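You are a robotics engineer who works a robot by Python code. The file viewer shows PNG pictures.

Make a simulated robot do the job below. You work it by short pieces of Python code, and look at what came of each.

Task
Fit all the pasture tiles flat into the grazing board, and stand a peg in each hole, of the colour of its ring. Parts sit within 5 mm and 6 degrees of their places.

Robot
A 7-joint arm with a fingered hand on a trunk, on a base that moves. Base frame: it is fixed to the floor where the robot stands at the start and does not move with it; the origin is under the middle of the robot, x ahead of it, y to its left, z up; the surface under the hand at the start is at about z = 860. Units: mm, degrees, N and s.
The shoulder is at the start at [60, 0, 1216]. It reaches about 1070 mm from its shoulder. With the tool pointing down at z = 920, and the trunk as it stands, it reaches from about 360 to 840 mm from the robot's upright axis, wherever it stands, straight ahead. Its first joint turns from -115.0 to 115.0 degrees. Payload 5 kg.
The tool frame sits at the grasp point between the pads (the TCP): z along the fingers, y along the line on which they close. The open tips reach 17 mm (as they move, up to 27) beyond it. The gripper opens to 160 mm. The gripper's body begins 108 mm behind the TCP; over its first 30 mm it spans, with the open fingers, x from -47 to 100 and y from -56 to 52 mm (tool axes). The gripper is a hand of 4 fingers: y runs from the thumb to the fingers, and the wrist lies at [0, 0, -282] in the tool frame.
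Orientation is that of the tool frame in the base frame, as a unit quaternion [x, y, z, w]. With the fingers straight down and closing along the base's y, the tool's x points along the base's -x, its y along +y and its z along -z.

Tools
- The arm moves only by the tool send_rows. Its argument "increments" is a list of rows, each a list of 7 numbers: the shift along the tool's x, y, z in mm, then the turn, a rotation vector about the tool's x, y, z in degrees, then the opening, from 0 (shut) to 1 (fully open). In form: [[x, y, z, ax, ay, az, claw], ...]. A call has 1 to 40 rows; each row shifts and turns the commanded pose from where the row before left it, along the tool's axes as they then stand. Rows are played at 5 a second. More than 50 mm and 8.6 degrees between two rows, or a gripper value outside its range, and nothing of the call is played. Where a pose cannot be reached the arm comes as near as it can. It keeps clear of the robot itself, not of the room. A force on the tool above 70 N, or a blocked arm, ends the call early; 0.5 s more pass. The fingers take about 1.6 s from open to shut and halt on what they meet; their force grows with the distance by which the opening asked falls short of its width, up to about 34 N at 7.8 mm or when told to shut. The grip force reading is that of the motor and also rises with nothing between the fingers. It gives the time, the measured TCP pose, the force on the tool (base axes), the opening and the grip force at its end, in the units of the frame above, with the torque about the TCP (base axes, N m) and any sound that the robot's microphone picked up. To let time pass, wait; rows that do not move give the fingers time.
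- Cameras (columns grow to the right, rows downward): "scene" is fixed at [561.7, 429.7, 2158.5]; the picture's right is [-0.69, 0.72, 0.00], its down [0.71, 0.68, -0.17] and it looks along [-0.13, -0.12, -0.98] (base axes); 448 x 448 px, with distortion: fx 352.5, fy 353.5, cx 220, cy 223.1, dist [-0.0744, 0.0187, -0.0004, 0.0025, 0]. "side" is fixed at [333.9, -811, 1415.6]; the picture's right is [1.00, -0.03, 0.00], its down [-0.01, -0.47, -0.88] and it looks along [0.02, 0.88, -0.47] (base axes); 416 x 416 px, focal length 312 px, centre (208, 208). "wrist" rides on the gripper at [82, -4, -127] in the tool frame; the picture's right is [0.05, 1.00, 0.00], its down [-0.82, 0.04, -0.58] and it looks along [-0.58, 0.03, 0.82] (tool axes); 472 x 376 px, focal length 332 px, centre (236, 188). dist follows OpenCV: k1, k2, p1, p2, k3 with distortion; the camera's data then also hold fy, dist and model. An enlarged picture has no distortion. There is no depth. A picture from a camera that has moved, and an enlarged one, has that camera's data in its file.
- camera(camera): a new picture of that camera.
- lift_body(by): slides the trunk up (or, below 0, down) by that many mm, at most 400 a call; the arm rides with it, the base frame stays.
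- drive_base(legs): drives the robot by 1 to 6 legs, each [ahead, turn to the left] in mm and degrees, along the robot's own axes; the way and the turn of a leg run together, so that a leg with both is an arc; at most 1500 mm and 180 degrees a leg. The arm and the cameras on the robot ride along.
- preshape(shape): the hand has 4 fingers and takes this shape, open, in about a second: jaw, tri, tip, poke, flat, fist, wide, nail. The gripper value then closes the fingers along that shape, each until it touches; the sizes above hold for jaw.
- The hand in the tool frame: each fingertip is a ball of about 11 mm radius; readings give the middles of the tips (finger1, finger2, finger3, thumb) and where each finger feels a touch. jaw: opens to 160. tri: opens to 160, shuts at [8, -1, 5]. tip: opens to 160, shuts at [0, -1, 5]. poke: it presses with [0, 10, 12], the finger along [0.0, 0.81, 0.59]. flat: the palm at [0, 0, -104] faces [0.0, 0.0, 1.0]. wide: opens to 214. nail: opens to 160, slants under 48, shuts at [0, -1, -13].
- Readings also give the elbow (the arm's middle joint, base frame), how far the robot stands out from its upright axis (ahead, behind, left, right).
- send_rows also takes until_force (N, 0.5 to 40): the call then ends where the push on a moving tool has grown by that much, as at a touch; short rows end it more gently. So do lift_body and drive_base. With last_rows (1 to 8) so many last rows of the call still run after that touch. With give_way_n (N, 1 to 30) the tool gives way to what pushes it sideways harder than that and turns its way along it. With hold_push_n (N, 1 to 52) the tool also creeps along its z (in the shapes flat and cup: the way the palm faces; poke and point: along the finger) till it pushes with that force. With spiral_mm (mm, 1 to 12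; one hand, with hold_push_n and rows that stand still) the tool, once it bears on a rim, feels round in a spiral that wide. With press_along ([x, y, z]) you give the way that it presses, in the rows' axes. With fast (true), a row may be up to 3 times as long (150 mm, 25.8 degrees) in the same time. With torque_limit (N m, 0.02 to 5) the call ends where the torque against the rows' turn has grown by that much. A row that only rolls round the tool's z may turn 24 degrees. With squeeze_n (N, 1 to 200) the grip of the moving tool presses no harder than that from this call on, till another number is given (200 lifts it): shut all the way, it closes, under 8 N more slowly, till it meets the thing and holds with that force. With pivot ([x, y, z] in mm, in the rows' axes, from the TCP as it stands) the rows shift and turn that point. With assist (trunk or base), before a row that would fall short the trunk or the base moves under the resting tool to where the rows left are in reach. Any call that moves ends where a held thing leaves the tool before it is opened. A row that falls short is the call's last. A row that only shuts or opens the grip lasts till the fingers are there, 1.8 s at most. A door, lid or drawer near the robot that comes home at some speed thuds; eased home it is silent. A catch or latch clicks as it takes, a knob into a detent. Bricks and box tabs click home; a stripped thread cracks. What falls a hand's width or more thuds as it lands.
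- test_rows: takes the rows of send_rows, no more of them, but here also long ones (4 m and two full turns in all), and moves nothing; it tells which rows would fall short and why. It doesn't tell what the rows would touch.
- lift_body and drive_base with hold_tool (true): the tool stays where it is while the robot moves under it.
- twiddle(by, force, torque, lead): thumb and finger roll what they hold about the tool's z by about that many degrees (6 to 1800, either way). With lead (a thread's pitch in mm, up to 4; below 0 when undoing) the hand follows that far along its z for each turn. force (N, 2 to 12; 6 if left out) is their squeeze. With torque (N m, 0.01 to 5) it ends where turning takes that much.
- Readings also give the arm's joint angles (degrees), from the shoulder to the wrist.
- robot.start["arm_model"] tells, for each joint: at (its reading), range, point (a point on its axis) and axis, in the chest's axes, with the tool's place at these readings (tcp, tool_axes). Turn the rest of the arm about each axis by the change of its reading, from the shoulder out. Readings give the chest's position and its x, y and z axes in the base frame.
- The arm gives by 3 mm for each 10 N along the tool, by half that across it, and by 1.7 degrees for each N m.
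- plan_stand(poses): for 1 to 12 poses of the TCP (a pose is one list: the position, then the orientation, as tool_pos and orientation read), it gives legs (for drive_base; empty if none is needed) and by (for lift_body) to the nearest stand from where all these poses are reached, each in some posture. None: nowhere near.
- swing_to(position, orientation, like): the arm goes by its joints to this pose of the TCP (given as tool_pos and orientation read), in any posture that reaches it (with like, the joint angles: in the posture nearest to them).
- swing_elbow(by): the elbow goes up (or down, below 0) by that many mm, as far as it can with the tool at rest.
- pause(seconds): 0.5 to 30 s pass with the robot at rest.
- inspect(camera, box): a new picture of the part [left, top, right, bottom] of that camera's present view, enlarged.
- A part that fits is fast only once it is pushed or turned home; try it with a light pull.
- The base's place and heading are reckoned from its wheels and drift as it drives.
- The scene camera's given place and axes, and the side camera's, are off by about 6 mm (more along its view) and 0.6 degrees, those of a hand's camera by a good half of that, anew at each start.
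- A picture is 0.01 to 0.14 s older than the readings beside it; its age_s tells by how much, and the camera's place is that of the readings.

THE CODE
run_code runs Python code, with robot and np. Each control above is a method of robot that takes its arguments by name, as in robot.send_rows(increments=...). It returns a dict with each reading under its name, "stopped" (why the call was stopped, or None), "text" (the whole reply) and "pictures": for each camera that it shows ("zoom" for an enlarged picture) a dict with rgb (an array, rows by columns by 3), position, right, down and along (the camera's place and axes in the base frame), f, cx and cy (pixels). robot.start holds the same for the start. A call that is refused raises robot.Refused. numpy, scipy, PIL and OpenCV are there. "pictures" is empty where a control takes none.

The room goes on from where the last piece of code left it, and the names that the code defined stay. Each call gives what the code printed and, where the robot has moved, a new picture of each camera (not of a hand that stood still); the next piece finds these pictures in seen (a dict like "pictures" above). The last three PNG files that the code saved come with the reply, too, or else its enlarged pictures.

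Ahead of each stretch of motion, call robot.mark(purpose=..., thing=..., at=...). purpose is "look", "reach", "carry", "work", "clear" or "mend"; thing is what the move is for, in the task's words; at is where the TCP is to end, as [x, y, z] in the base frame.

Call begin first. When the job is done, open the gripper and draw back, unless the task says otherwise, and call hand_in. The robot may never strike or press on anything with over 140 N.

Request:
begin()

```text
The code runs in /workdir/runs/start0.
time: 0.0
tool_pos: [626.6, -45.9, 1130.2]
orientation: [0.001, 1.0, 0.0, 0.0]
ft_force: [0.2, 0.2, 0.5]
ft_torque: [0.01, -0.01, 0.02]
gripper_width: 159.9
grip_force: 0.1
shape: jaw
fingertips: [[30.3, 89.6, 6.9], [-0.5, 90.3, 7.3], [-30.4, 89.9, 7.2], [-0.9, -92.3, 4.0]]
joint angles: [-3.7, 25.3, -11.0, 91.4, -15.9, 75.3, -119.7]
elbow: [261.2, 2.0, 1547.0]
trunk travel left (down, up): [-825.0, 165.0]
robot x, y, heading: [-1.3, -0.9, 0.0]
stands out: [690.0, 302.0, 345.0, 345.0]
chest position: [0.9, -0.4, 1216.8]
chest axes: [[1.0, 0.0, -0.0001], [0.0, 1.0, -0.0001], [0.0001, 0.0001, 1.0]]
at 0 s; pictures: scene, wrist, side
```

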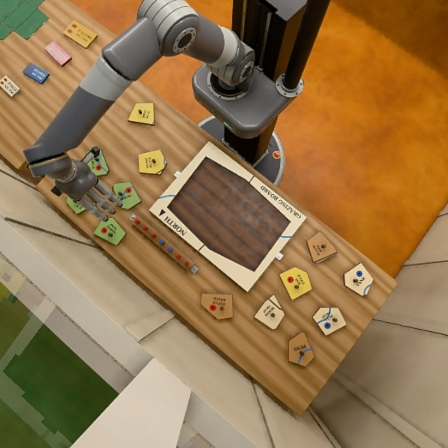

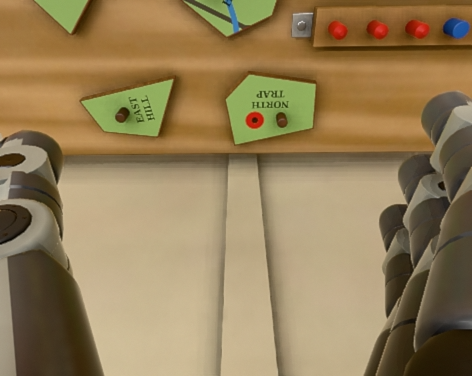

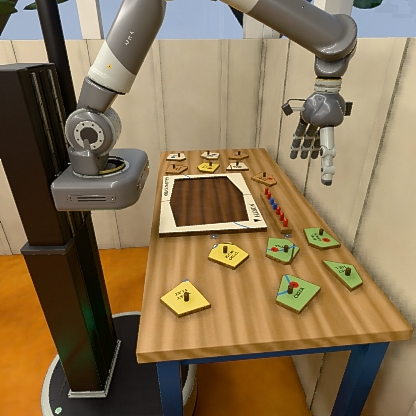

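```python
import numpy as np
from PIL import Image
print(robot.start.keys())
for k,v in robot.start['pictures'].items():
    print(k,{a:(b if a!='rgb' else b.shape) for a,b in v.items()})
print(robot.start['arm_model'])
r=robot.inspect(camera='scene',box=[140,130,320,310])
print(r['text'])
print({a:(b if a!='rgb' else b.shape) for a,b in r['pictures']['zoom'].items()})
Zb=r['pictures']['zoom']
r=robot.inspect(camera='scene',box=[190,220,390,390]); Zr=r['pictures']['zoom']
r=robot.inspect(camera='scene',box=[50,90,210,260]); Zl=r['pictures']['zoom']
```

```text
dict_keys(['stopped', 'text', 'time', 'tool_pos', 'orientation', 'ft_force', 'ft_torque', 'gripper_width', 'grip_force', 'shape', 'fingertips', 'joint angles', 'elbow', 'trunk travel left (down, up)', 'robot x, y, heading', 'stands out', 'chest position', 'chest axes', 'pictures', 'arm_model'])
scene {'position': array([ 561.7,  429.7, 2158.5]), 'right': array([-0.6902,  0.7236,  0.    ]), 'down': array([ 0.7127,  0.6798, -0.1729]), 'along': array([-0.1251, -0.1193, -0.9849]), 'f': 352.5, 'cx': 220.0, 'cy': 223.1, 'fy': 353.5, 'dist': array([-0.0744,  0.0187, -0.0004,  0.0025,  0.    ]), 'model': 'radial', 'age_s': 0.039, 'rgb': (448, 448, 3)}
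wrist {'position': array([ 544.7,  -49.8, 1257.7]), 'right': array([-0.052 ,  0.9987, -0.0018]), 'down': array([0.8159, 0.0435, 0.5766]), 'along': array([ 0.5758,  0.0285, -0.8171]), 'f': 332.4, 'cx': 236.0, 'cy': 188.0, 'age_s': 0.041, 'rgb': (376, 472, 3)}
side {'position': array([ 333.9, -811. , 1415.6]), 'right': array([ 0.9996, -0.0266,  0.    ]), 'down': array([-0.0126, -0.4742, -0.8803]), 'along': array([ 0.0234,  0.88  , -0.4744]), 'f': 311.7, 'cx': 208.0, 'cy': 208.0, 'age_s': 0.034, 'rgb': (416, 416, 3)}
{'at': [-3.66, 25.26, -10.97, 91.36, -15.92, 75.31, -119.66], 'range': [[-112.0, 112.0], [-18.0, 155.0], [-147.0, 147.0], [2.0, 147.0], [-164.0, 164.0], [-164.0, 164.0], [-172.0, 172.0]], 'point': [[59.9, -0.1, -99.9], [59.9, -0.1, 0.1], [109.4, 3.1, 105.0], [260.2, 5.2, 333.4], [389.6, -10.7, 313.4], [626.9, -46.4, 195.7], [626.9, -46.4, 125.7]], 'axis': [[0.0001, 0.0001, -1.0], [-0.0639, 0.998, 0.0001], [0.4258, 0.0272, 0.9044], [0.109, 0.9907, -0.0811], [0.8879, -0.1338, -0.4402], [0.4287, 0.7524, -0.5002], [0.0001, -0.0001, -1.0]], 'slides': [False, False, False, False, False, False, False], 'tcp': [626.9, -46.5, -86.0], 'tool_axes': [[-1.0, 0.0001, -0.0001], [0.0001, 1.0, -0.0001], [0.0001, -0.0001, -1.0]]}
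2.47 times; it has an f, cx and cy of its own
{'position': array([ 561.7,  429.7, 2158.5]), 'right': array([-0.6902,  0.7236,  0.    ]), 'down': array([ 0.7127,  0.6798, -0.1729]), 'along': array([-0.1251, -0.1193, -0.9849]), 'f': 869.1, 'cx': 199.4, 'cy': 231.5, 'age_s': 0.039, 'rgb': (448, 448, 3)}
at 0 s; pictures: 002_zoom.png, 003_zoom.png, 004_zoom.png
```

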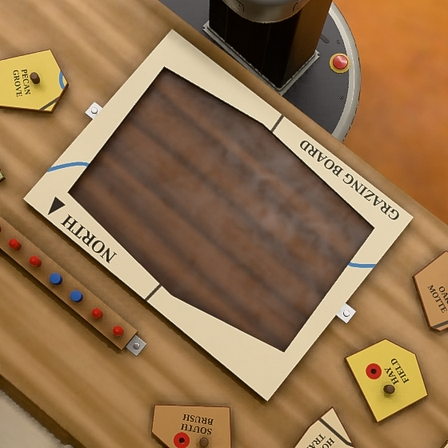

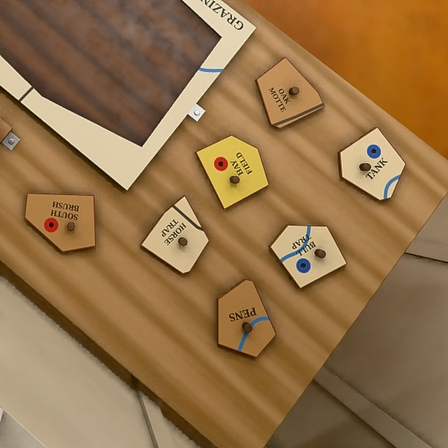

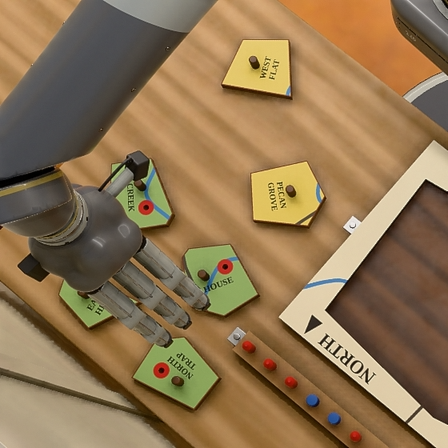

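```python
import cv2, pickle
def proj(c,P):
    P=np.asarray(P,float)-c['position']
    x=P@c['right'];y=P@c['down'];z=P@c['along']
    a=x/z;b=y/z
    if 'dist' in c:
        k1,k2,p1,p2,k3=c['dist'];r2=a*a+b*b
        rad=1+k1*r2+k2*r2*r2+k3*r2**3
        a,b=a*rad+2*p1*a*b+p2*(r2+2*a*a), b*rad+p1*(r2+2*b*b)+2*p2*a*b
    return np.stack([c['f']*a+c['cx'],c.get('fy',c['f'])*b+c['cy']],-1)
def ray(c,uv):
    uv=np.asarray(uv,float)
    a=(uv[...,0]-c['cx'])/c['f'];b=(uv[...,1]-c['cy'])/c.get('fy',c['f'])
    d=a[...,None]*c['right']+b[...,None]*c['down']+c['along']
    return d
def backp(c,uv,z):
    d=ray(c,uv);t=(z-c['position'][2])/d[...,2]
    return c['position']+d*t[...,None]
sc=robot.start['pictures']['scene']
Z0=[]
for u in range(50,400,55):
    for v in range(80,400,55):
        # only those over the table work area
        P=backp({k:sc[k] for k in sc if k!='dist'},[u+37,v+37],870)
        if 150<P[0]<850 and -480<P[1]<760:
            r=robot.inspect(camera='scene',box=[u,v,u+74,v+74]);Z0.append(r['pictures']['zoom'])
print(len(Z0),Z0[0]['f'],Z0[0]['rgb'].shape)
def ortho(cams,z,x0,x1,y0,y1,s):
    # picture: columns = +y... viewed from above with +x down => right=+y, down=+x
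    xs=x0+(np.arange(int((x1-x0)*s))+.5)/s; ys=y0+(np.arange(int((y1-y0)*s))+.5)/s
    X,Y=np.meshgrid(xs,ys,indexing='ij');P=np.stack([X,Y,np.full_like(X,z)],-1)
    acc=np.zeros(X.shape+(3,));W=np.zeros(X.shape)
    for c in cams:
        uv=proj(c,P).astype(np.float32)-0.5*PIXOFF;h,w=c['rgb'].shape[:2]
        wt=np.clip(np.minimum(np.minimum(uv[...,0],w-1-uv[...,0]),np.minimum(uv[...,1],h-1-uv[...,1]))-2,0,40)
        if wt.max()<=0: continue
        im=cv2.remap(c['rgb'],uv[...,0],uv[...,1],cv2.INTER_CUBIC)
        acc+=im*wt[...,None];W+=wt
    return (acc/np.maximum(W,1e-6)[...,None]).clip(0,255).astype(np.uint8)
PIXOFF=1
O=ortho(Z0,870,150,850,-450,750,1.3)
Image.fromarray(O).save('o.png')
```

```text
19 2006.8 (448, 448, 3)
at 0 s; pictures: o.png
```

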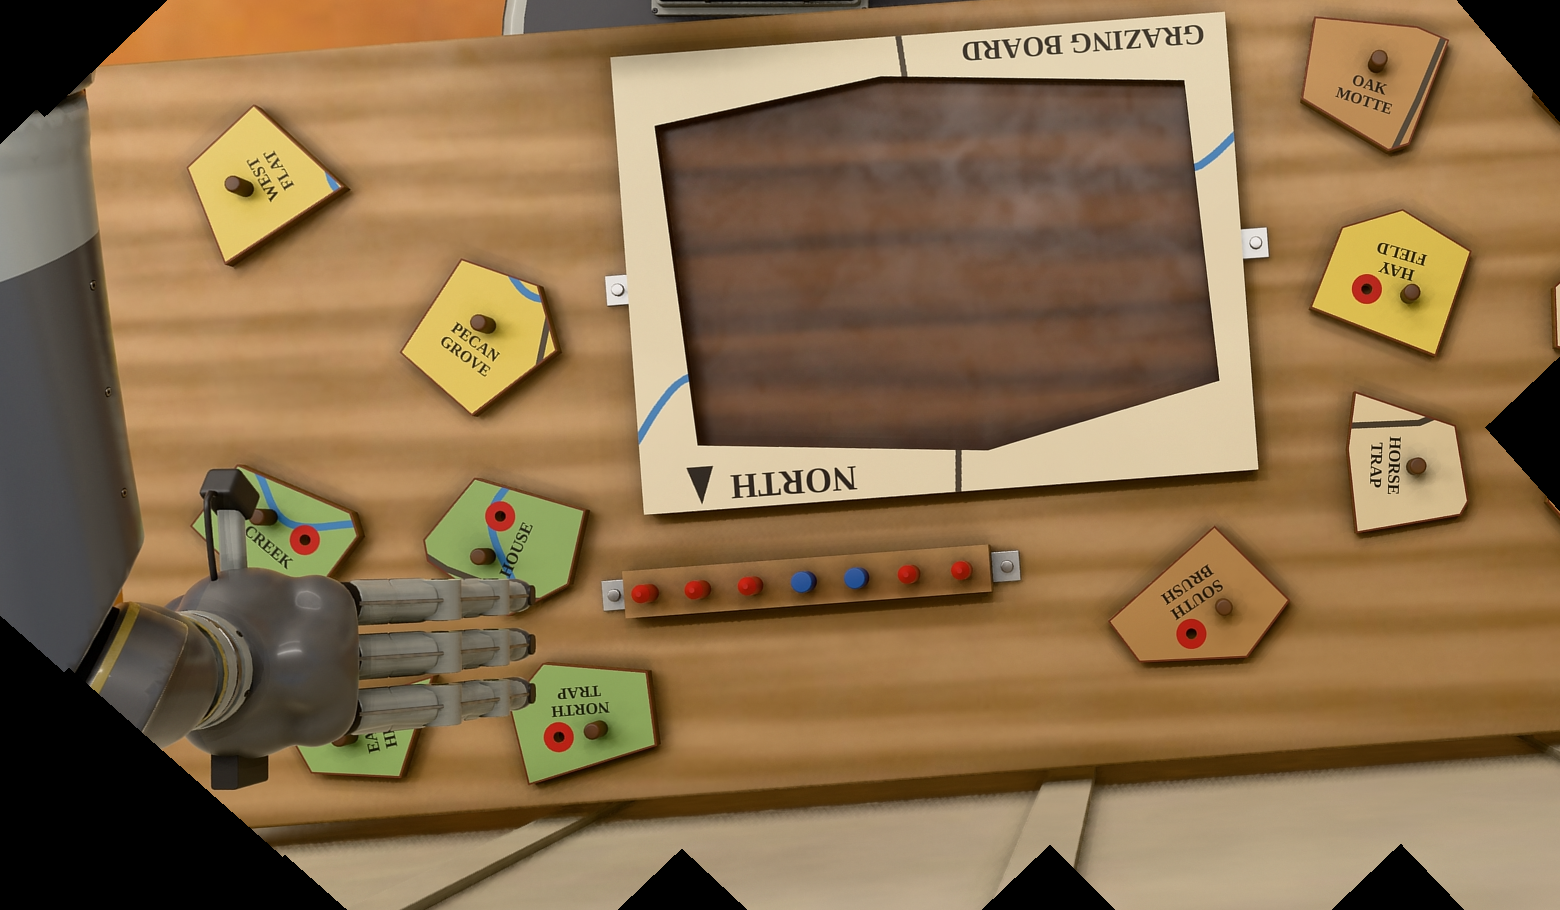

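```python
for box in ([320,245,394,319],[300,290,374,364],[265,315,339,389],[300,215,374,289]):
    Z0.append(robot.inspect(camera='scene',box=box)['pictures']['zoom'])
O=ortho(Z0,870,100,800,400,1000,2)
Image.fromarray(O).save('o.png')
S0=[]
for box in ([150,225,270,345],[250,210,370,330],[150,135,290,255]):
    S0.append(robot.inspect(camera='side',box=box)['pictures']['zoom'])
Image.fromarray(np.hstack([s['rgb'] for s in S0])).save('s.png')
W0=[]
for box in ([60,0,220,170],[200,0,360,170],[310,0,472,130]):
    W0.append(robot.inspect(camera='wrist',box=box)['pictures']['zoom'])
print([w['rgb'].shape for w in W0])
Image.fromarray(np.hstack([s['rgb'] for s in W0])).save('w.png')
```

```text
[(376, 472, 3), (376, 472, 3), (376, 472, 3)]
at 0 s; pictures: o.png, s.png, w.png
```

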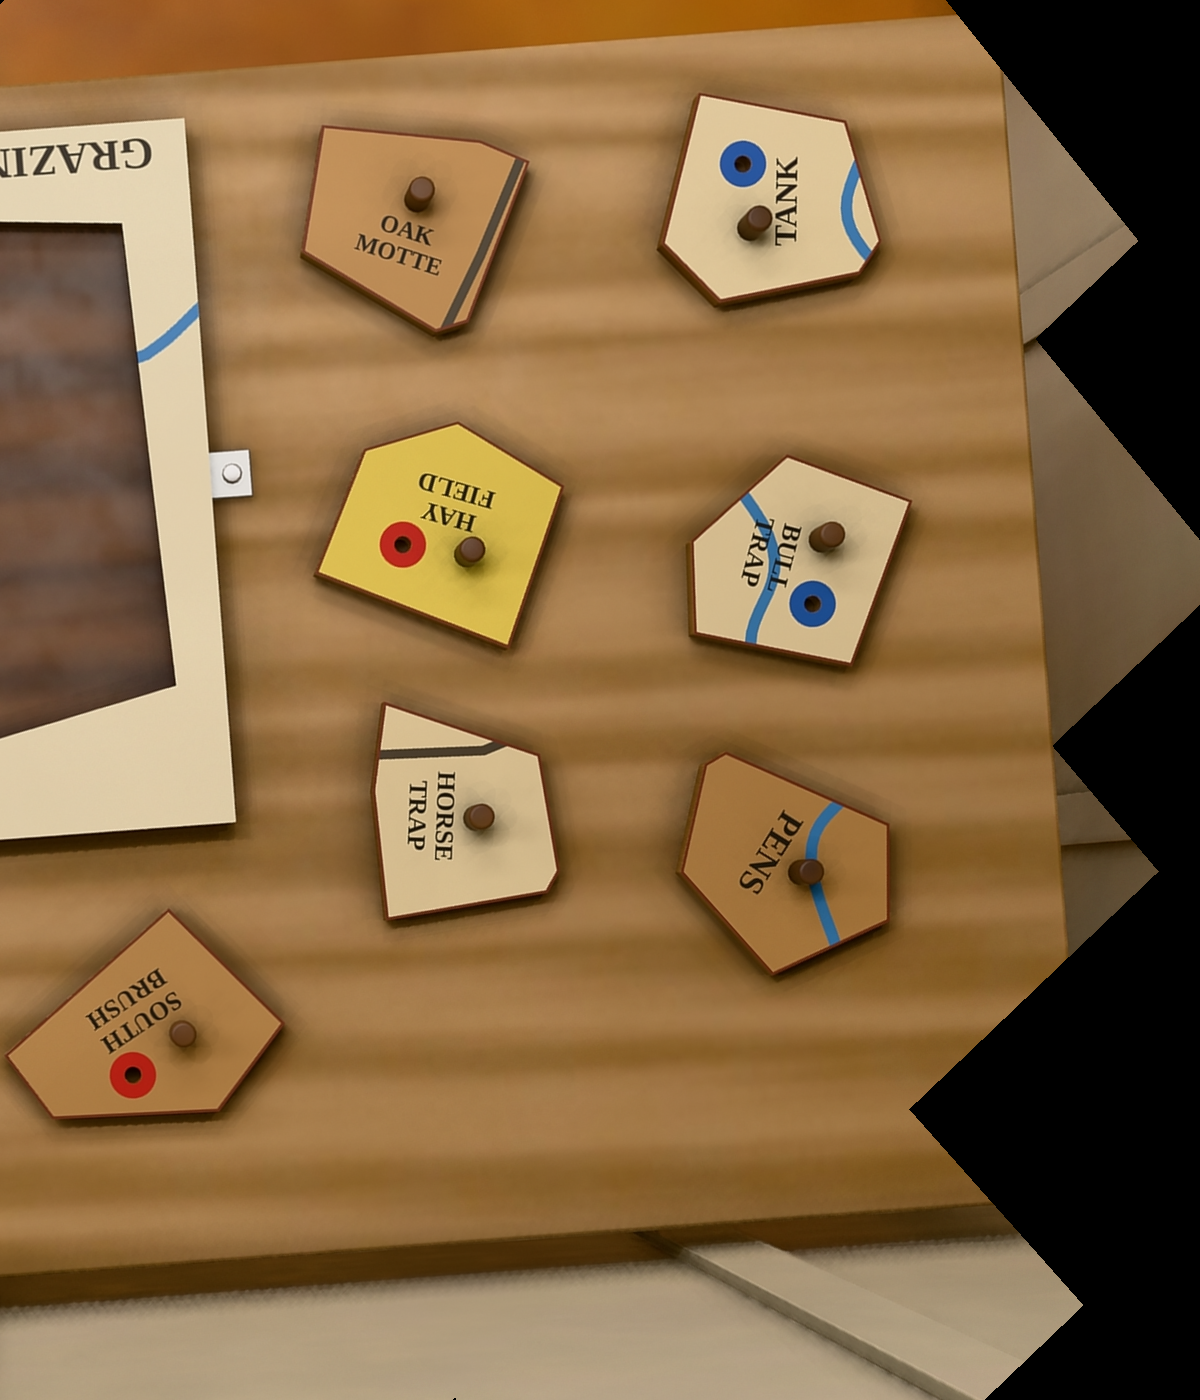

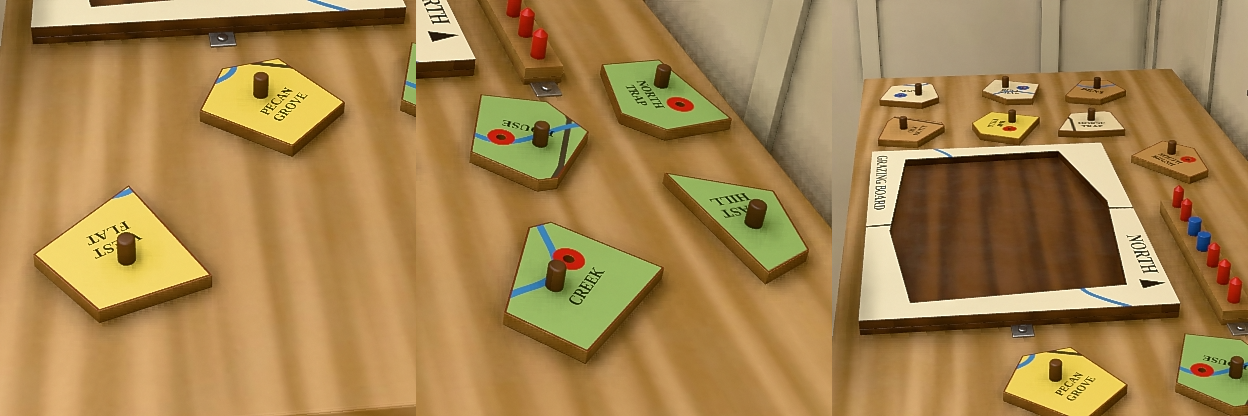

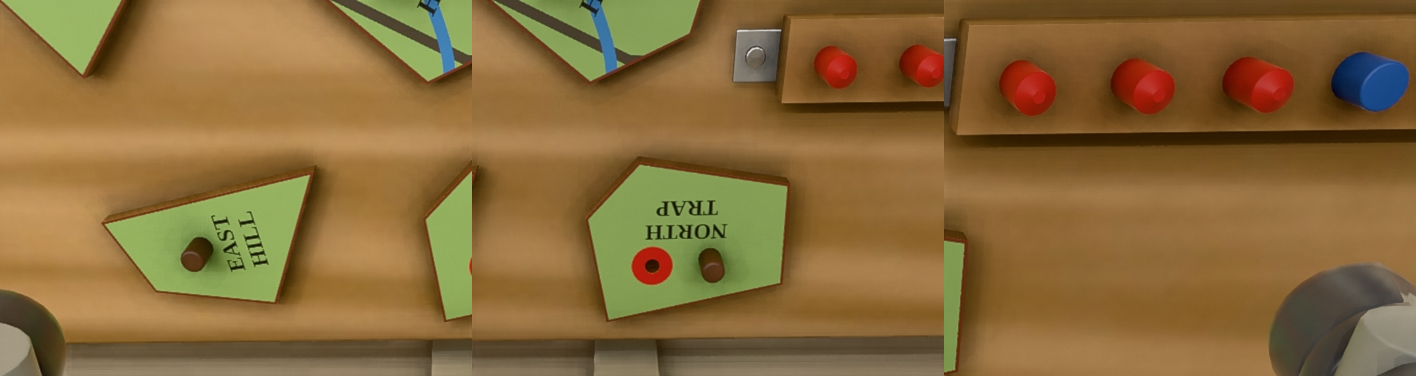

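```python
S0=[]
for u in range(145,350,52):
    for v in range(135,300,52):
        S0.append(robot.inspect(camera='side',box=[u,v,u+69,v+69])['pictures']['zoom'])
W0=[]
for u in range(0,420,66):
    for v in (0,50,100):
        u2=min(u,472-79)
        W0.append(robot.inspect(camera='wrist',box=[u2,v,u2+79,v+63])['pictures']['zoom'])
print(S0[0]['f'],W0[0]['f'])
ims=[ortho(c,870,400,800,-350,150,2) for c in (Z0,S0,W0)]
for i,im in enumerate(ims): Image.fromarray(im).save(f'o{i}.png')
```

```text
1879.3 1983.6
at 0 s; pictures: o0.png, o1.png, o2.png
```

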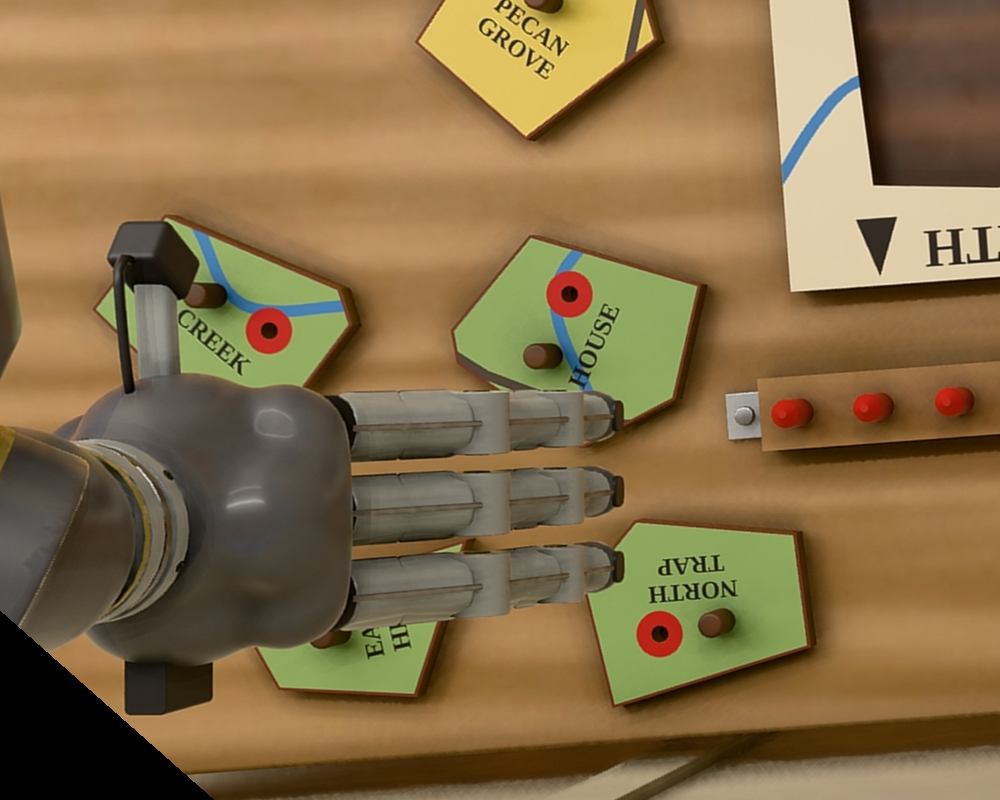

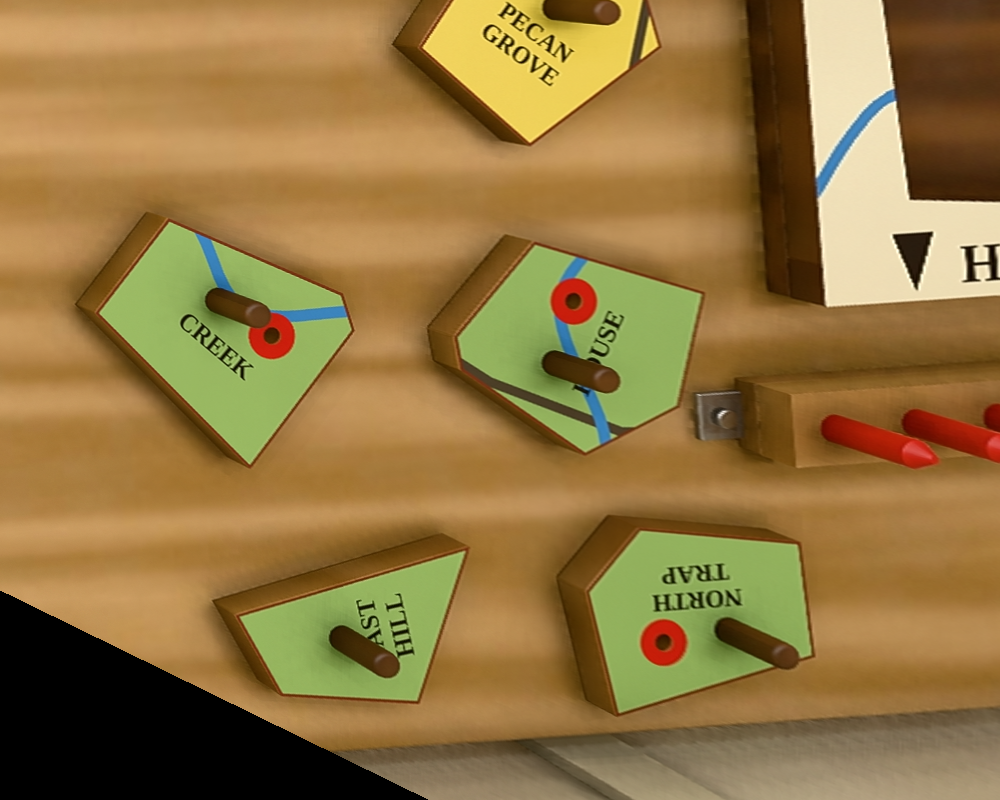

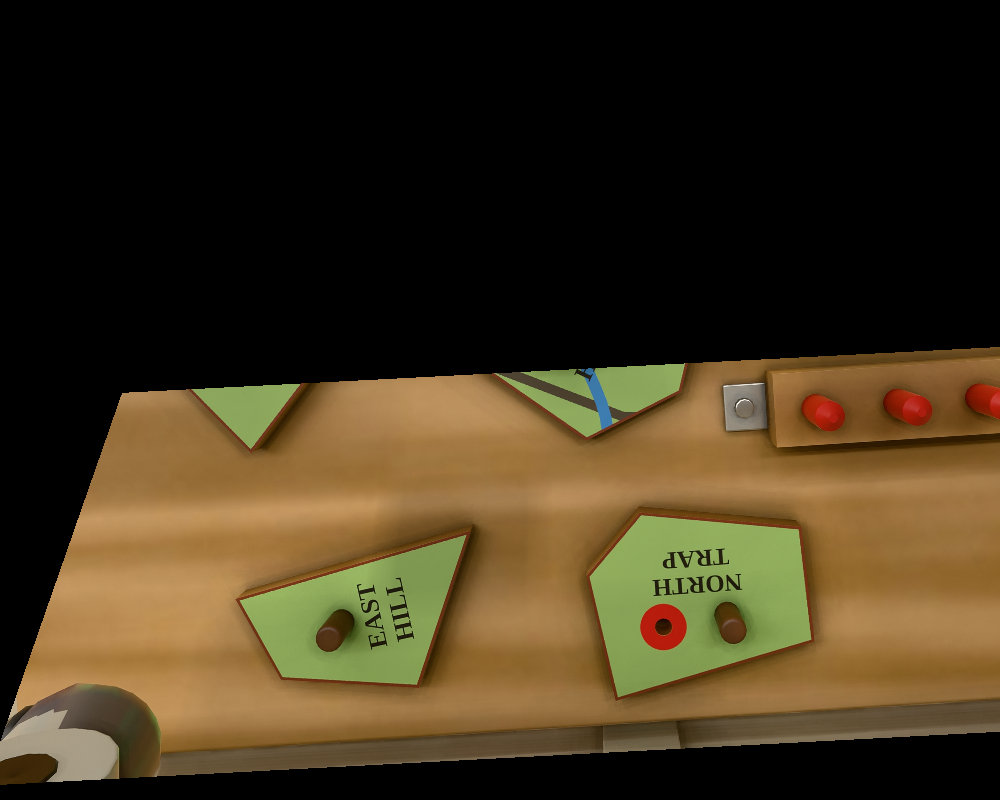

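```python
from scipy.ndimage import map_coordinates, gaussian_filter1d
def px2xy(p,x0,y0,s): 
    p=np.array(p,float); return np.stack([x0+p[:,1]/s,y0+p[:,0]/s],1)
A=lambda p:px2xy(p,150,-450,1.3);B=lambda p:px2xy(p,400,-350,2);C=lambda p:px2xy(p,100,400,2)
init={'WEST':(A([(254,106),(344,188),(228,263),(188,168)]),'Z'),
'PECAN':(A([(462,260),(541,286),(556,351),(473,414),(402,352)]),'Z'),
'NORTH':(B([(640,514),(800,528),(812,640),(617,699),(589,575)]),'W'),
'CREEK':(B([(167,220),(342,294),(353,329),(251,466),(98,314)]),'S'),
'HOUSE':(B([(534,242),(704,292),(680,406),(588,453),(461,368),(457,339)]),'S'),
'EAST':(B([(238,599),(469,532),(419,686),(281,678)]),'W'),
'OAK':(C([(324,126),(481,141),(528,160),(467,320),(440,331),(303,254)]),'Z'),
'TANK':(C([(700,94),(846,121),(879,242),(860,271),(721,301),(663,245)]),'Z'),
'HAY':(C([(458,423),(562,487),(508,646),(317,573),(364,450)]),'Z'),
'BULL':(C([(788,456),(911,501),(851,663),(693,632),(692,542)]),'Z'),
'HORSE':(C([(385,703),(539,755),(557,871),(547,891),(388,918),(374,790)]),'Z'),
'PENS':(C([(727,753),(889,824),(888,919),(775,973),(682,871),(706,765)]),'Z'),
'SOUTH':(C([(168,910),(283,1026),(219,1110),(54,1116),(7,1056)]),'Z')}
CAM={'Z':Z0,'S':S0,'W':W0}
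def area(P): return .5*np.sum(P[:,0]*np.roll(P[:,1],-1)-P[:,1]*np.roll(P[:,0],-1))
def ccw(P): return P if area(P)>0 else P[::-1].copy()
def fitpoly(cams,P,z,rng=3.,sign=-1,s=5,iters=2,skip=(),ch=None,ret=False):
    P=ccw(np.array(P,float));x0,y0=P.min(0)-12;x1,y1=P.max(0)+12
    O=ortho(cams,z,x0,x1,y0,y1,s).astype(float)
    G=O[...,1] if ch is None else ch(O)
    for it in range(iters):
        L=[];Q=[]
        for i in range(len(P)):
            a,b=P[i],P[(i+1)%len(P)];l=np.linalg.norm(b-a);t=(b-a)/l;n=np.array([t[1],-t[0]])
            m=min(2.5,l*.2);ts=np.arange(m,l-m,.5);ds=np.arange(-rng,rng+.01,.1)
            pts=a+ts[:,None,None]*t+ds[None,:,None]*n
            v=map_coordinates(G,[(pts[...,0]-x0)*s-.5,(pts[...,1]-y0)*s-.5],order=1)
            g=sign*gaussian_filter1d(v,2.5,axis=1,order=1,mode='nearest')
            k=g.argmax(1);d=ds[k];st=g.max(1)
            ok=st>0.4*np.percentile(st,80)
            best=None;rs=np.random.RandomState(0);idx=np.where(ok)[0]
            for _ in range(200):
                j=rs.choice(idx,2,replace=False);c=np.polyfit(ts[j],d[j],1)
                if abs(c[0])>.35: continue
                inl=ok&(abs(np.polyval(c,ts)-d)<.3)
                if best is None or inl.sum()>best.sum():best=inl
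            if best is None or best.sum()<3 or i in skip: c=np.array([0,0.]);best=ok*False
            else: c=np.polyfit(ts[best],d[best],1)
            p0=a+c[1]*n;p1=a+l*t+np.polyval(c,l)*n
            L.append(np.cross([*p0,1],[*p1,1]));Q.append(best.mean())
        V=[np.cross(L[i-1],L[i]) for i in range(len(P))];P=np.array([v[:2]/v[2] for v in V])
        rng=max(1.2,rng*.5)
    im=O.astype(np.uint8).copy()
    for p in P: cv2.circle(im,(int((p[1]-y0)*s),int((p[0]-x0)*s)),2,(255,0,255),-1)
    return P,np.round(Q,2),im
T0={};ims=[]
for k,(P,c) in init.items():
    P2,Q,im=fitpoly(CAM[c],P,870);T0[k]=P2
    print(k,Q,round(area(P2)),np.round(np.linalg.norm(np.roll(P2,-1,0)-P2,axis=1),1))
    ims.append(cv2.resize(im,None,fx=.6,fy=.6,interpolation=cv2.INTER_AREA))
def sheet(ims,n):
    h=max(i.shape[0] for i in ims);w=max(i.shape[1] for i in ims)
    o=np.zeros((h*((len(ims)+n-1)//n),w*n,3),np.uint8)
    for j,i in enumerate(ims): o[(j//n)*h:(j//n)*h+i.shape[0],(j%n)*w:(j%n)*w+i.shape[1]]=i
    return o
Image.fromarray(sheet(ims,4)).save('t.png')
R0,Q,im=fitpoly(Z0,A([(655,126),(881,76),(1184,80),(1219,380),(988,450),(698,445)]),870,sign=1)
print(R0,Q,area(R0),sum(area(p) for p in T0.values()))
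B0,Q,im=fitpoly(Z0,A([(611,58),(1225,12),(1258,469),(644,514)]),870,ch=lambda O:O[...,2])
print(B0,Q)
```

```text
WEST [1.   0.98 0.98 1.  ] 7180 [ 77.8 106.3  91.   69. ]
PECAN [1.   0.9  0.75 0.97 1.  ] 8240 [71.7 80.6 51.2 60.9 84.4]
NORTH [1. 1. 1. 1. 1.] 7386 [ 61.9 101.   55.5  79.1  40.2]
CREEK [1. 1. 1. 1. 1.] 8166 [107.2  84.6  18.1  93.4  57.8]
HOUSE [0.74 0.78 0.81 1.   1.   1.  ] 8163 [16.  74.  51.3 57.3 86.8 60.5]
EAST [1. 1. 1. 1.] 5098 [ 67.3  79.  118.3  43.9]
OAK [1.   0.45 1.   0.83 1.   1.  ] 7602 [75.8 16.1 84.1 25.3 78.  62. ]
TANK [1.   1.   0.67 0.86 1.   1.  ] 7901 [39.7 70.3 18.3 61.4 73.  75.8]
HAY [1. 1. 1. 1. 1.] 8437 [ 64.9 101.2  83.2  60.6  47.7]
BULL [1.   0.93 1.   1.   0.97] 7557 [45.  78.4 85.5 64.7 63.1]
HORSE [1.   1.   1.   1.   0.9  0.88] 7177 [63.8 79.6 11.3 58.  79.9 42.8]
PENS [1. 1. 1. 1. 1. 1.] 7344 [54.3 67.2 62.7 46.8 87.9 11. ]
SOUTH [1. 1. 1. 1. 1.] 8191 [ 37.8  81.9  53.4  79.1 107.8]
[[492.72306288  86.68182748]
 [496.50949976 309.68924856]
 [442.80706497 488.05413605]
 [211.67326563 460.98558586]
 [208.67377861 227.62570102]
 [246.84417319  53.46558141]] [0.98 1.   1.   0.98 1.   1.  ] 108785.9554210144 98442.54190298117
[[546.06030608  45.34907405]
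 [511.1283609  518.018057  ]
 [159.05677834 492.23417482]
 [194.07688002  19.58071862]] [0.99 0.94 0.99 0.94]
at 0 s; pictures: t.png
```

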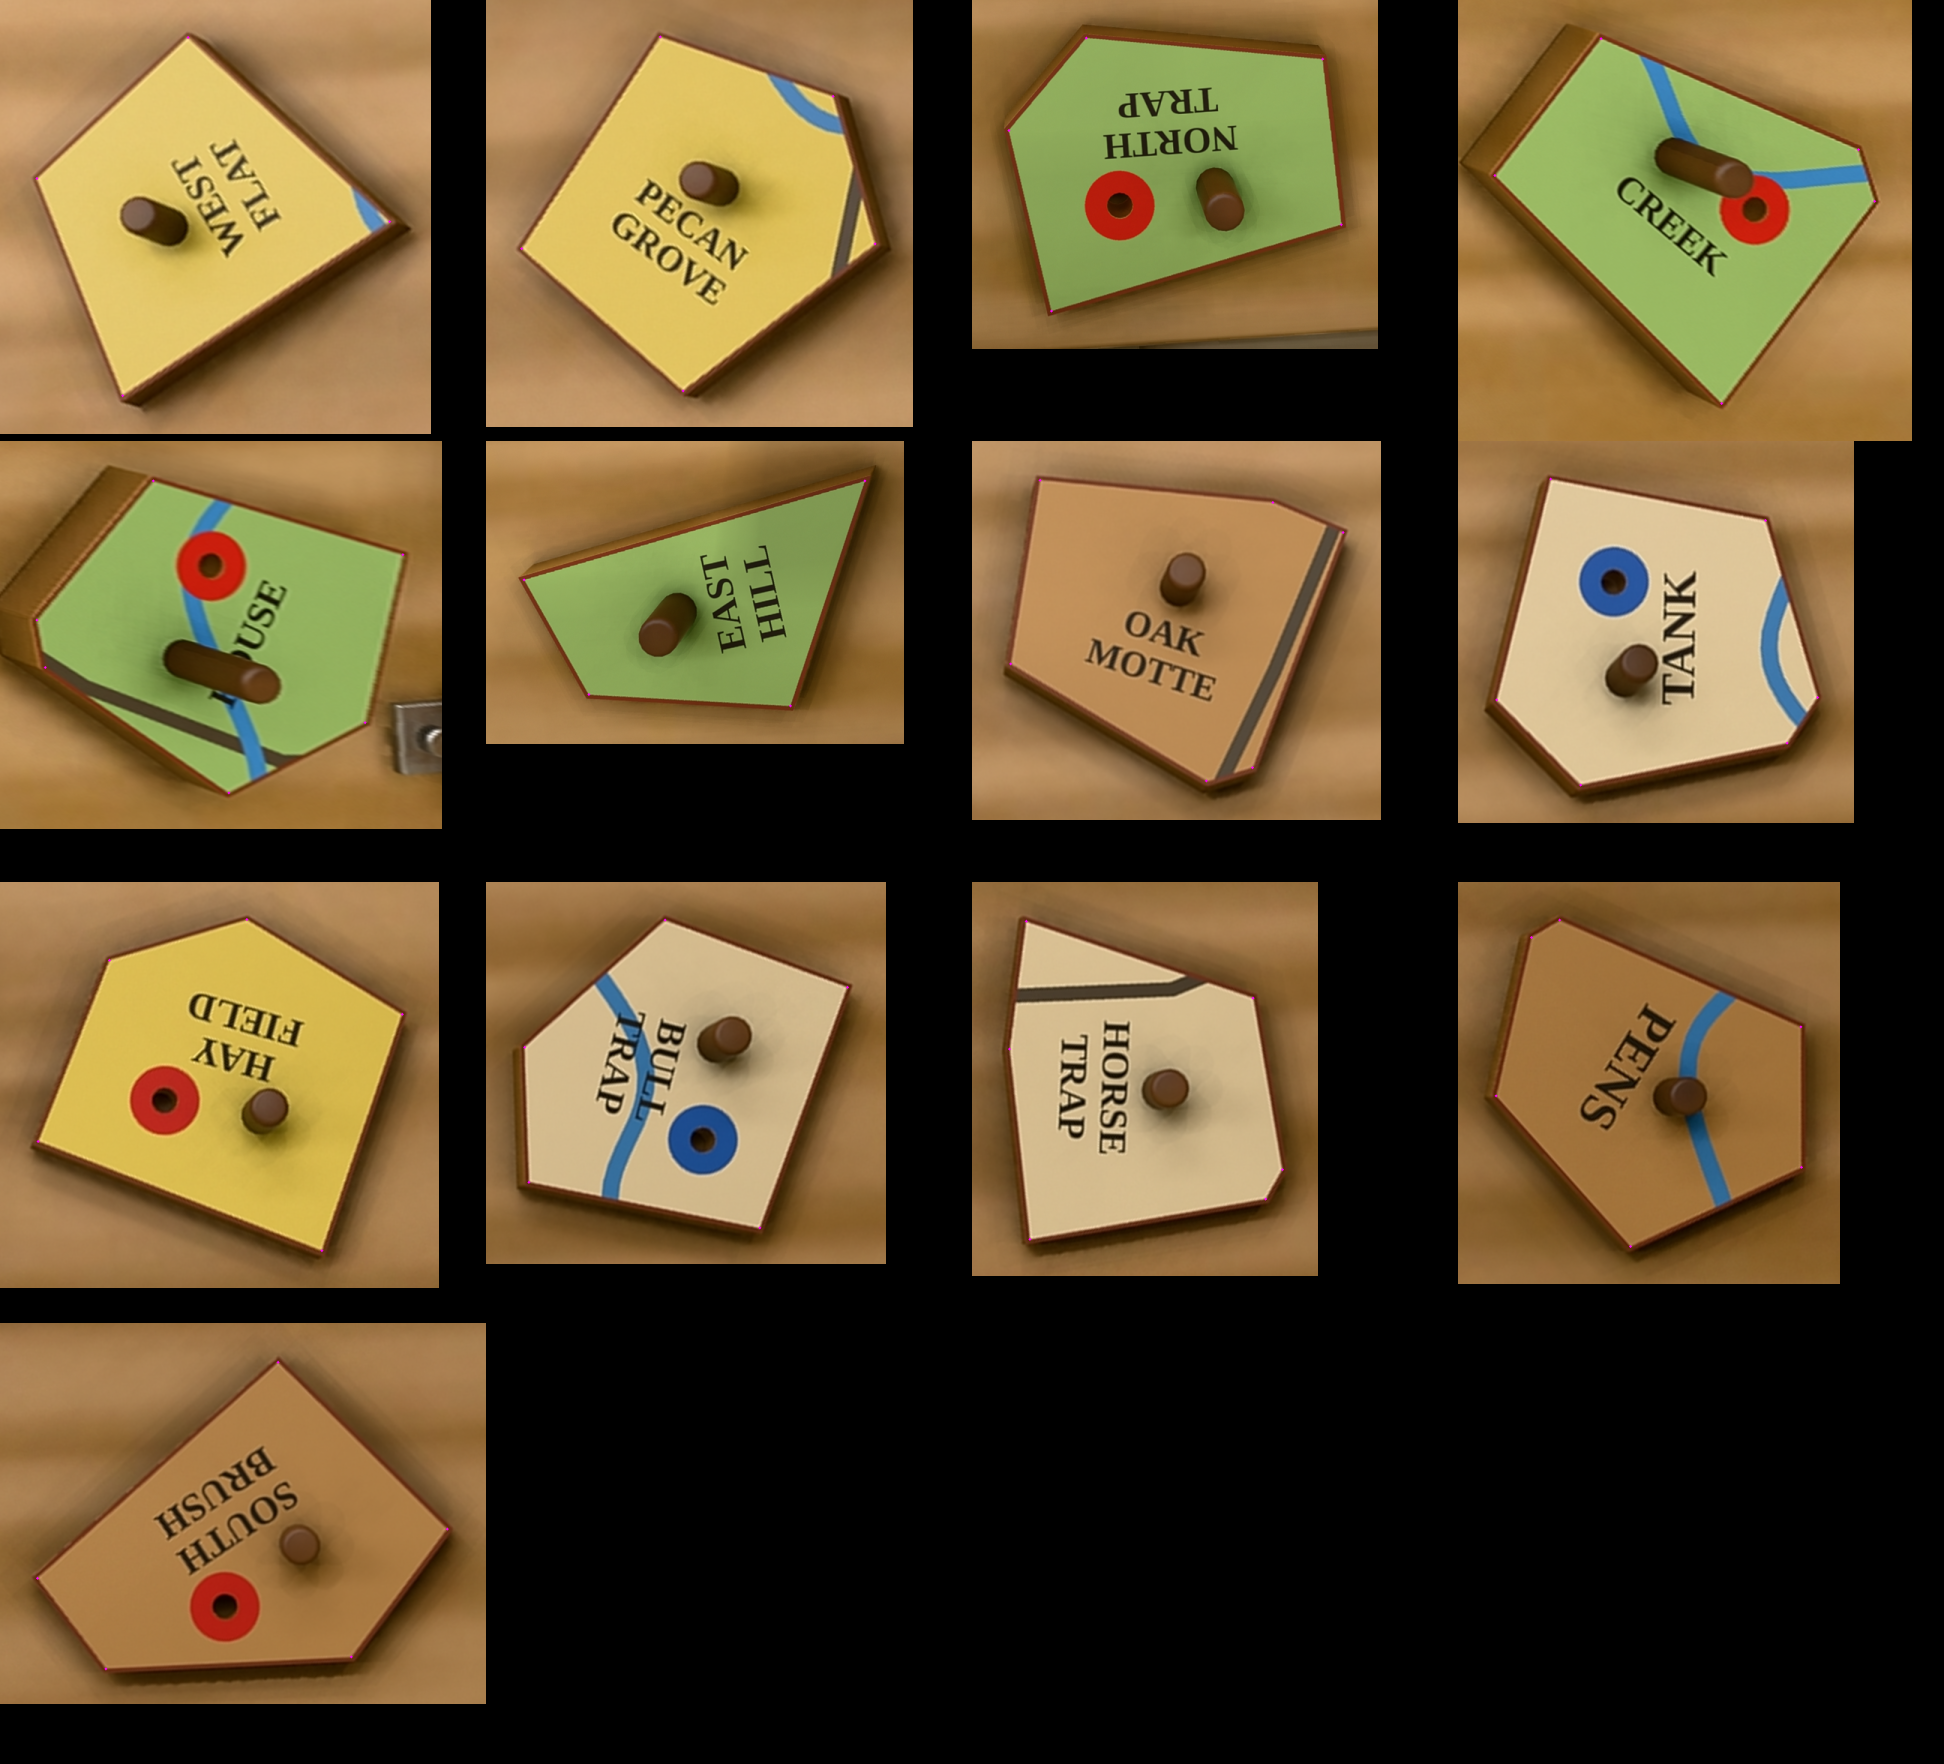

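```python
txt={'WEST':((235,250),(185,160)),'PECAN':((645,190),(745,262)),'NORTH':((1235,138),(1105,147)),'CREEK':((1620,185),(1722,268)),'HOUSE':((225,700),(275,585)),'EAST':((735,650),(713,555)),'OAK':((1090,650),(1213,690)),'TANK':((1680,700),(1680,572)),'HAY':((300,1033),(190,1005)),'BULL':((672,1020),(650,1115)),'HORSE':((1116,1022),(1112,1152)),'PENS':((1660,1012),(1595,1125)),'SOUTH':((293,1490),(183,1565))}
def R2(a): a=np.radians(a);return np.array([[np.cos(a),-np.sin(a)],[np.sin(a),np.cos(a)]])
def wrap(a): return (a+180)%360-180
def offs(P,d):
    L=[]
    for i in range(len(P)):
        a,b=P[i],P[(i+1)%len(P)];t=(b-a)/np.linalg.norm(b-a);n=np.array([t[1],-t[0]])
        L.append(np.cross([*(a+d*n),1],[*(b+d*n),1]))
    return np.array([(lambda v:v[:2]/v[2])(np.cross(L[i-1],L[i])) for i in range(len(P))])
bdir=np.degrees(np.arctan2(*(B0[0]-B0[1])[::-1]));print(bdir)
rot0={}
for k,(a,b) in txt.items():
    rot0[k]=wrap(bdir-np.degrees(np.arctan2(b[0]-a[0],b[1]-a[1])))
print({k:round(v) for k,v in rot0.items()})
cp=sc['position']
R1=cp[:2]+(R0-cp[:2])*(cp[2]-880)/(cp[2]-870)
def inter(P,Q):
    a,_=cv2.intersectConvexConvex(P.astype(np.float32),Q.astype(np.float32));return a
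TO={k:offs(v,1.9) for k,v in T0.items()}
def cands(k,placed):
    P=TO[k];out=[]
    polys=[(R1,True)]+[(q,False) for q,_ in placed.values()]
    for Q,isb in polys:
        for j in range(len(Q)):
            a,b=Q[j],Q[(j+1)%len(Q)]
            if not isb:a,b=b,a
            for i in range(len(P)):
                p,q=P[i],P[(i+1)%len(P)]
                if np.linalg.norm(q-p)<30 or np.linalg.norm(b-a)<30: continue
                ang=np.degrees(np.arctan2(*(b-a)[::-1])-np.arctan2(*(q-p)[::-1]))
                if abs(wrap(ang-rot0[k]))>25: continue
                for s_,e_ in ((p,a),(q,b)):
                    N=(P-s_)@R2(ang).T+e_
                    bad=area(N)-inter(N,R1)+sum(inter(N,x) for x,_ in placed.values())
                    if bad<150:
                        N2=offs(N,3);ct=area(N2)-inter(N2,R1)+sum(inter(N2,x) for x,_ in placed.values())
                        out.append((ct-2*bad,k,N,wrap(ang)))
    return out
placed={}
while len(placed)<13:
    cs=sum((cands(k,placed) for k in TO if k not in placed),[])
    if not cs:break
    cs.sort(key=lambda c:-c[0]+8*abs(wrap(c[3]-rot0[c[1]])));c=cs[0];placed[c[1]]=(c[2],c[3]);print(c[1],round(c[0]),round(c[3],1),round(rot0[c[1]],1))
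def draw(placed):
    im=np.full((700,1000,3),255,np.uint8);f=lambda P:np.int32(np.stack([(P[:,1]-20)*2,(P[:,0]-180)*2],1))
    cv2.polylines(im,[f(R1)],True,(255,0,0),2)
    for k,(P,_) in placed.items():
        cv2.polylines(im,[f(P)],True,(0,0,0),1);cv2.putText(im,k,tuple(int(v) for v in f(P).mean(0)-[25,0]),0,.6,(0,0,255),2)
    Image.fromarray(im).save('p.png')
draw(placed)
```

```text
-85.77331877512694
{'WEST': 65, 'PECAN': -140, 'NORTH': 0, 'CREEK': -137, 'HOUSE': 118, 'EAST': 81, 'OAK': -158, 'TANK': 94, 'HAY': 19, 'BULL': -73, 'HORSE': -84, 'PENS': -56, 'SOUTH': -30}
CREEK 539 -135.6 -136.6
WEST 641 63.5 65.2
NORTH 737 0.1 0.3
OAK 533 -157.7 -157.8
TANK 636 95.1 94.2
PECAN 688 -139.4 -140.0
HORSE 594 -83.4 -84.0
SOUTH 716 -29.5 -30.1
EAST 640 81.5 81.2
BULL 669 -71.0 -72.7
HAY 793 20.1 18.5
HOUSE 804 118.7 117.7
PENS 1015 -53.6 -55.9
at 0 s; pictures: p.png
```

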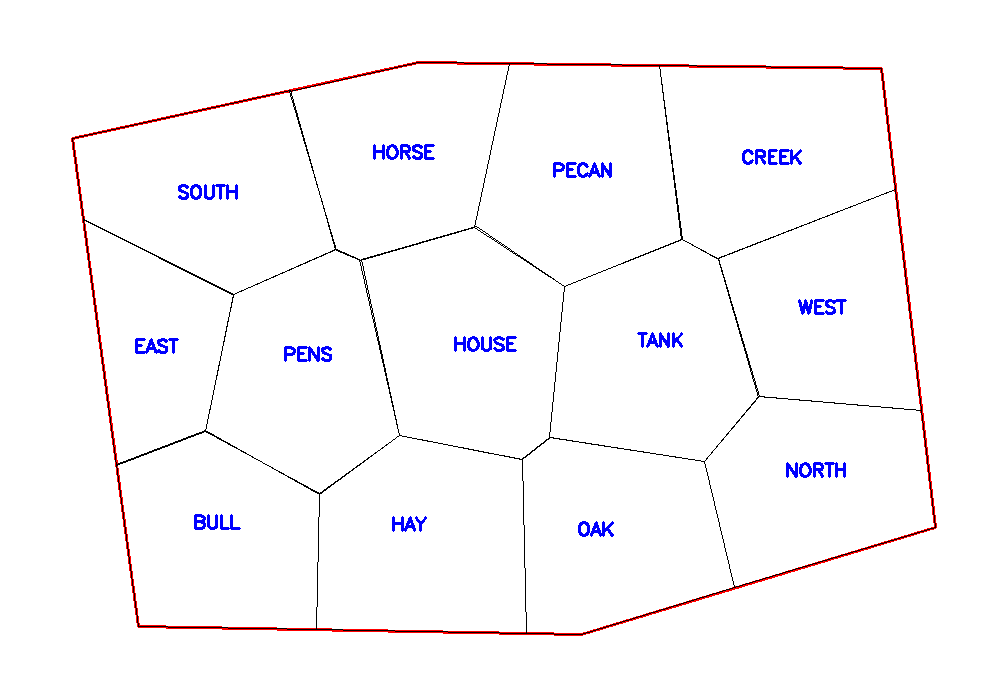

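```python
import time
t=time.time();r=robot.inspect(camera='side',box=[255,180,300,240]);print(time.time()-t)
a=r['pictures']['zoom']
b=robot.inspect(camera='side',box=[150,205,200,255])['pictures']['zoom']
c=robot.inspect(camera='side',box=[165,270,215,320])['pictures']['zoom']
d=robot.inspect(camera='side',box=[205,165,265,215])['pictures']['zoom']
SZ=[a,b,c,d]
Image.fromarray(sheet([cv2.resize(x['rgb'],None,fx=2,fy=2,interpolation=cv2.INTER_CUBIC) for x in SZ],2)).save('s.png')
Image.fromarray(ortho(S0,880,150,620,-20,560,2.4)).save('o1.png')
a=robot.inspect(camera='side',box=[270,80,380,190])['pictures']['zoom']
b=robot.inspect(camera='scene',box=[170,10,330,200])['pictures']['zoom']
Image.fromarray(sheet([cv2.resize(x['rgb'],None,fx=2,fy=2,interpolation=cv2.INTER_CUBIC) for x in (a,b)],2)).save('h.png')
```

```text
0.7350902557373047
at 0 s; pictures: s.png, o1.png, h.png
```

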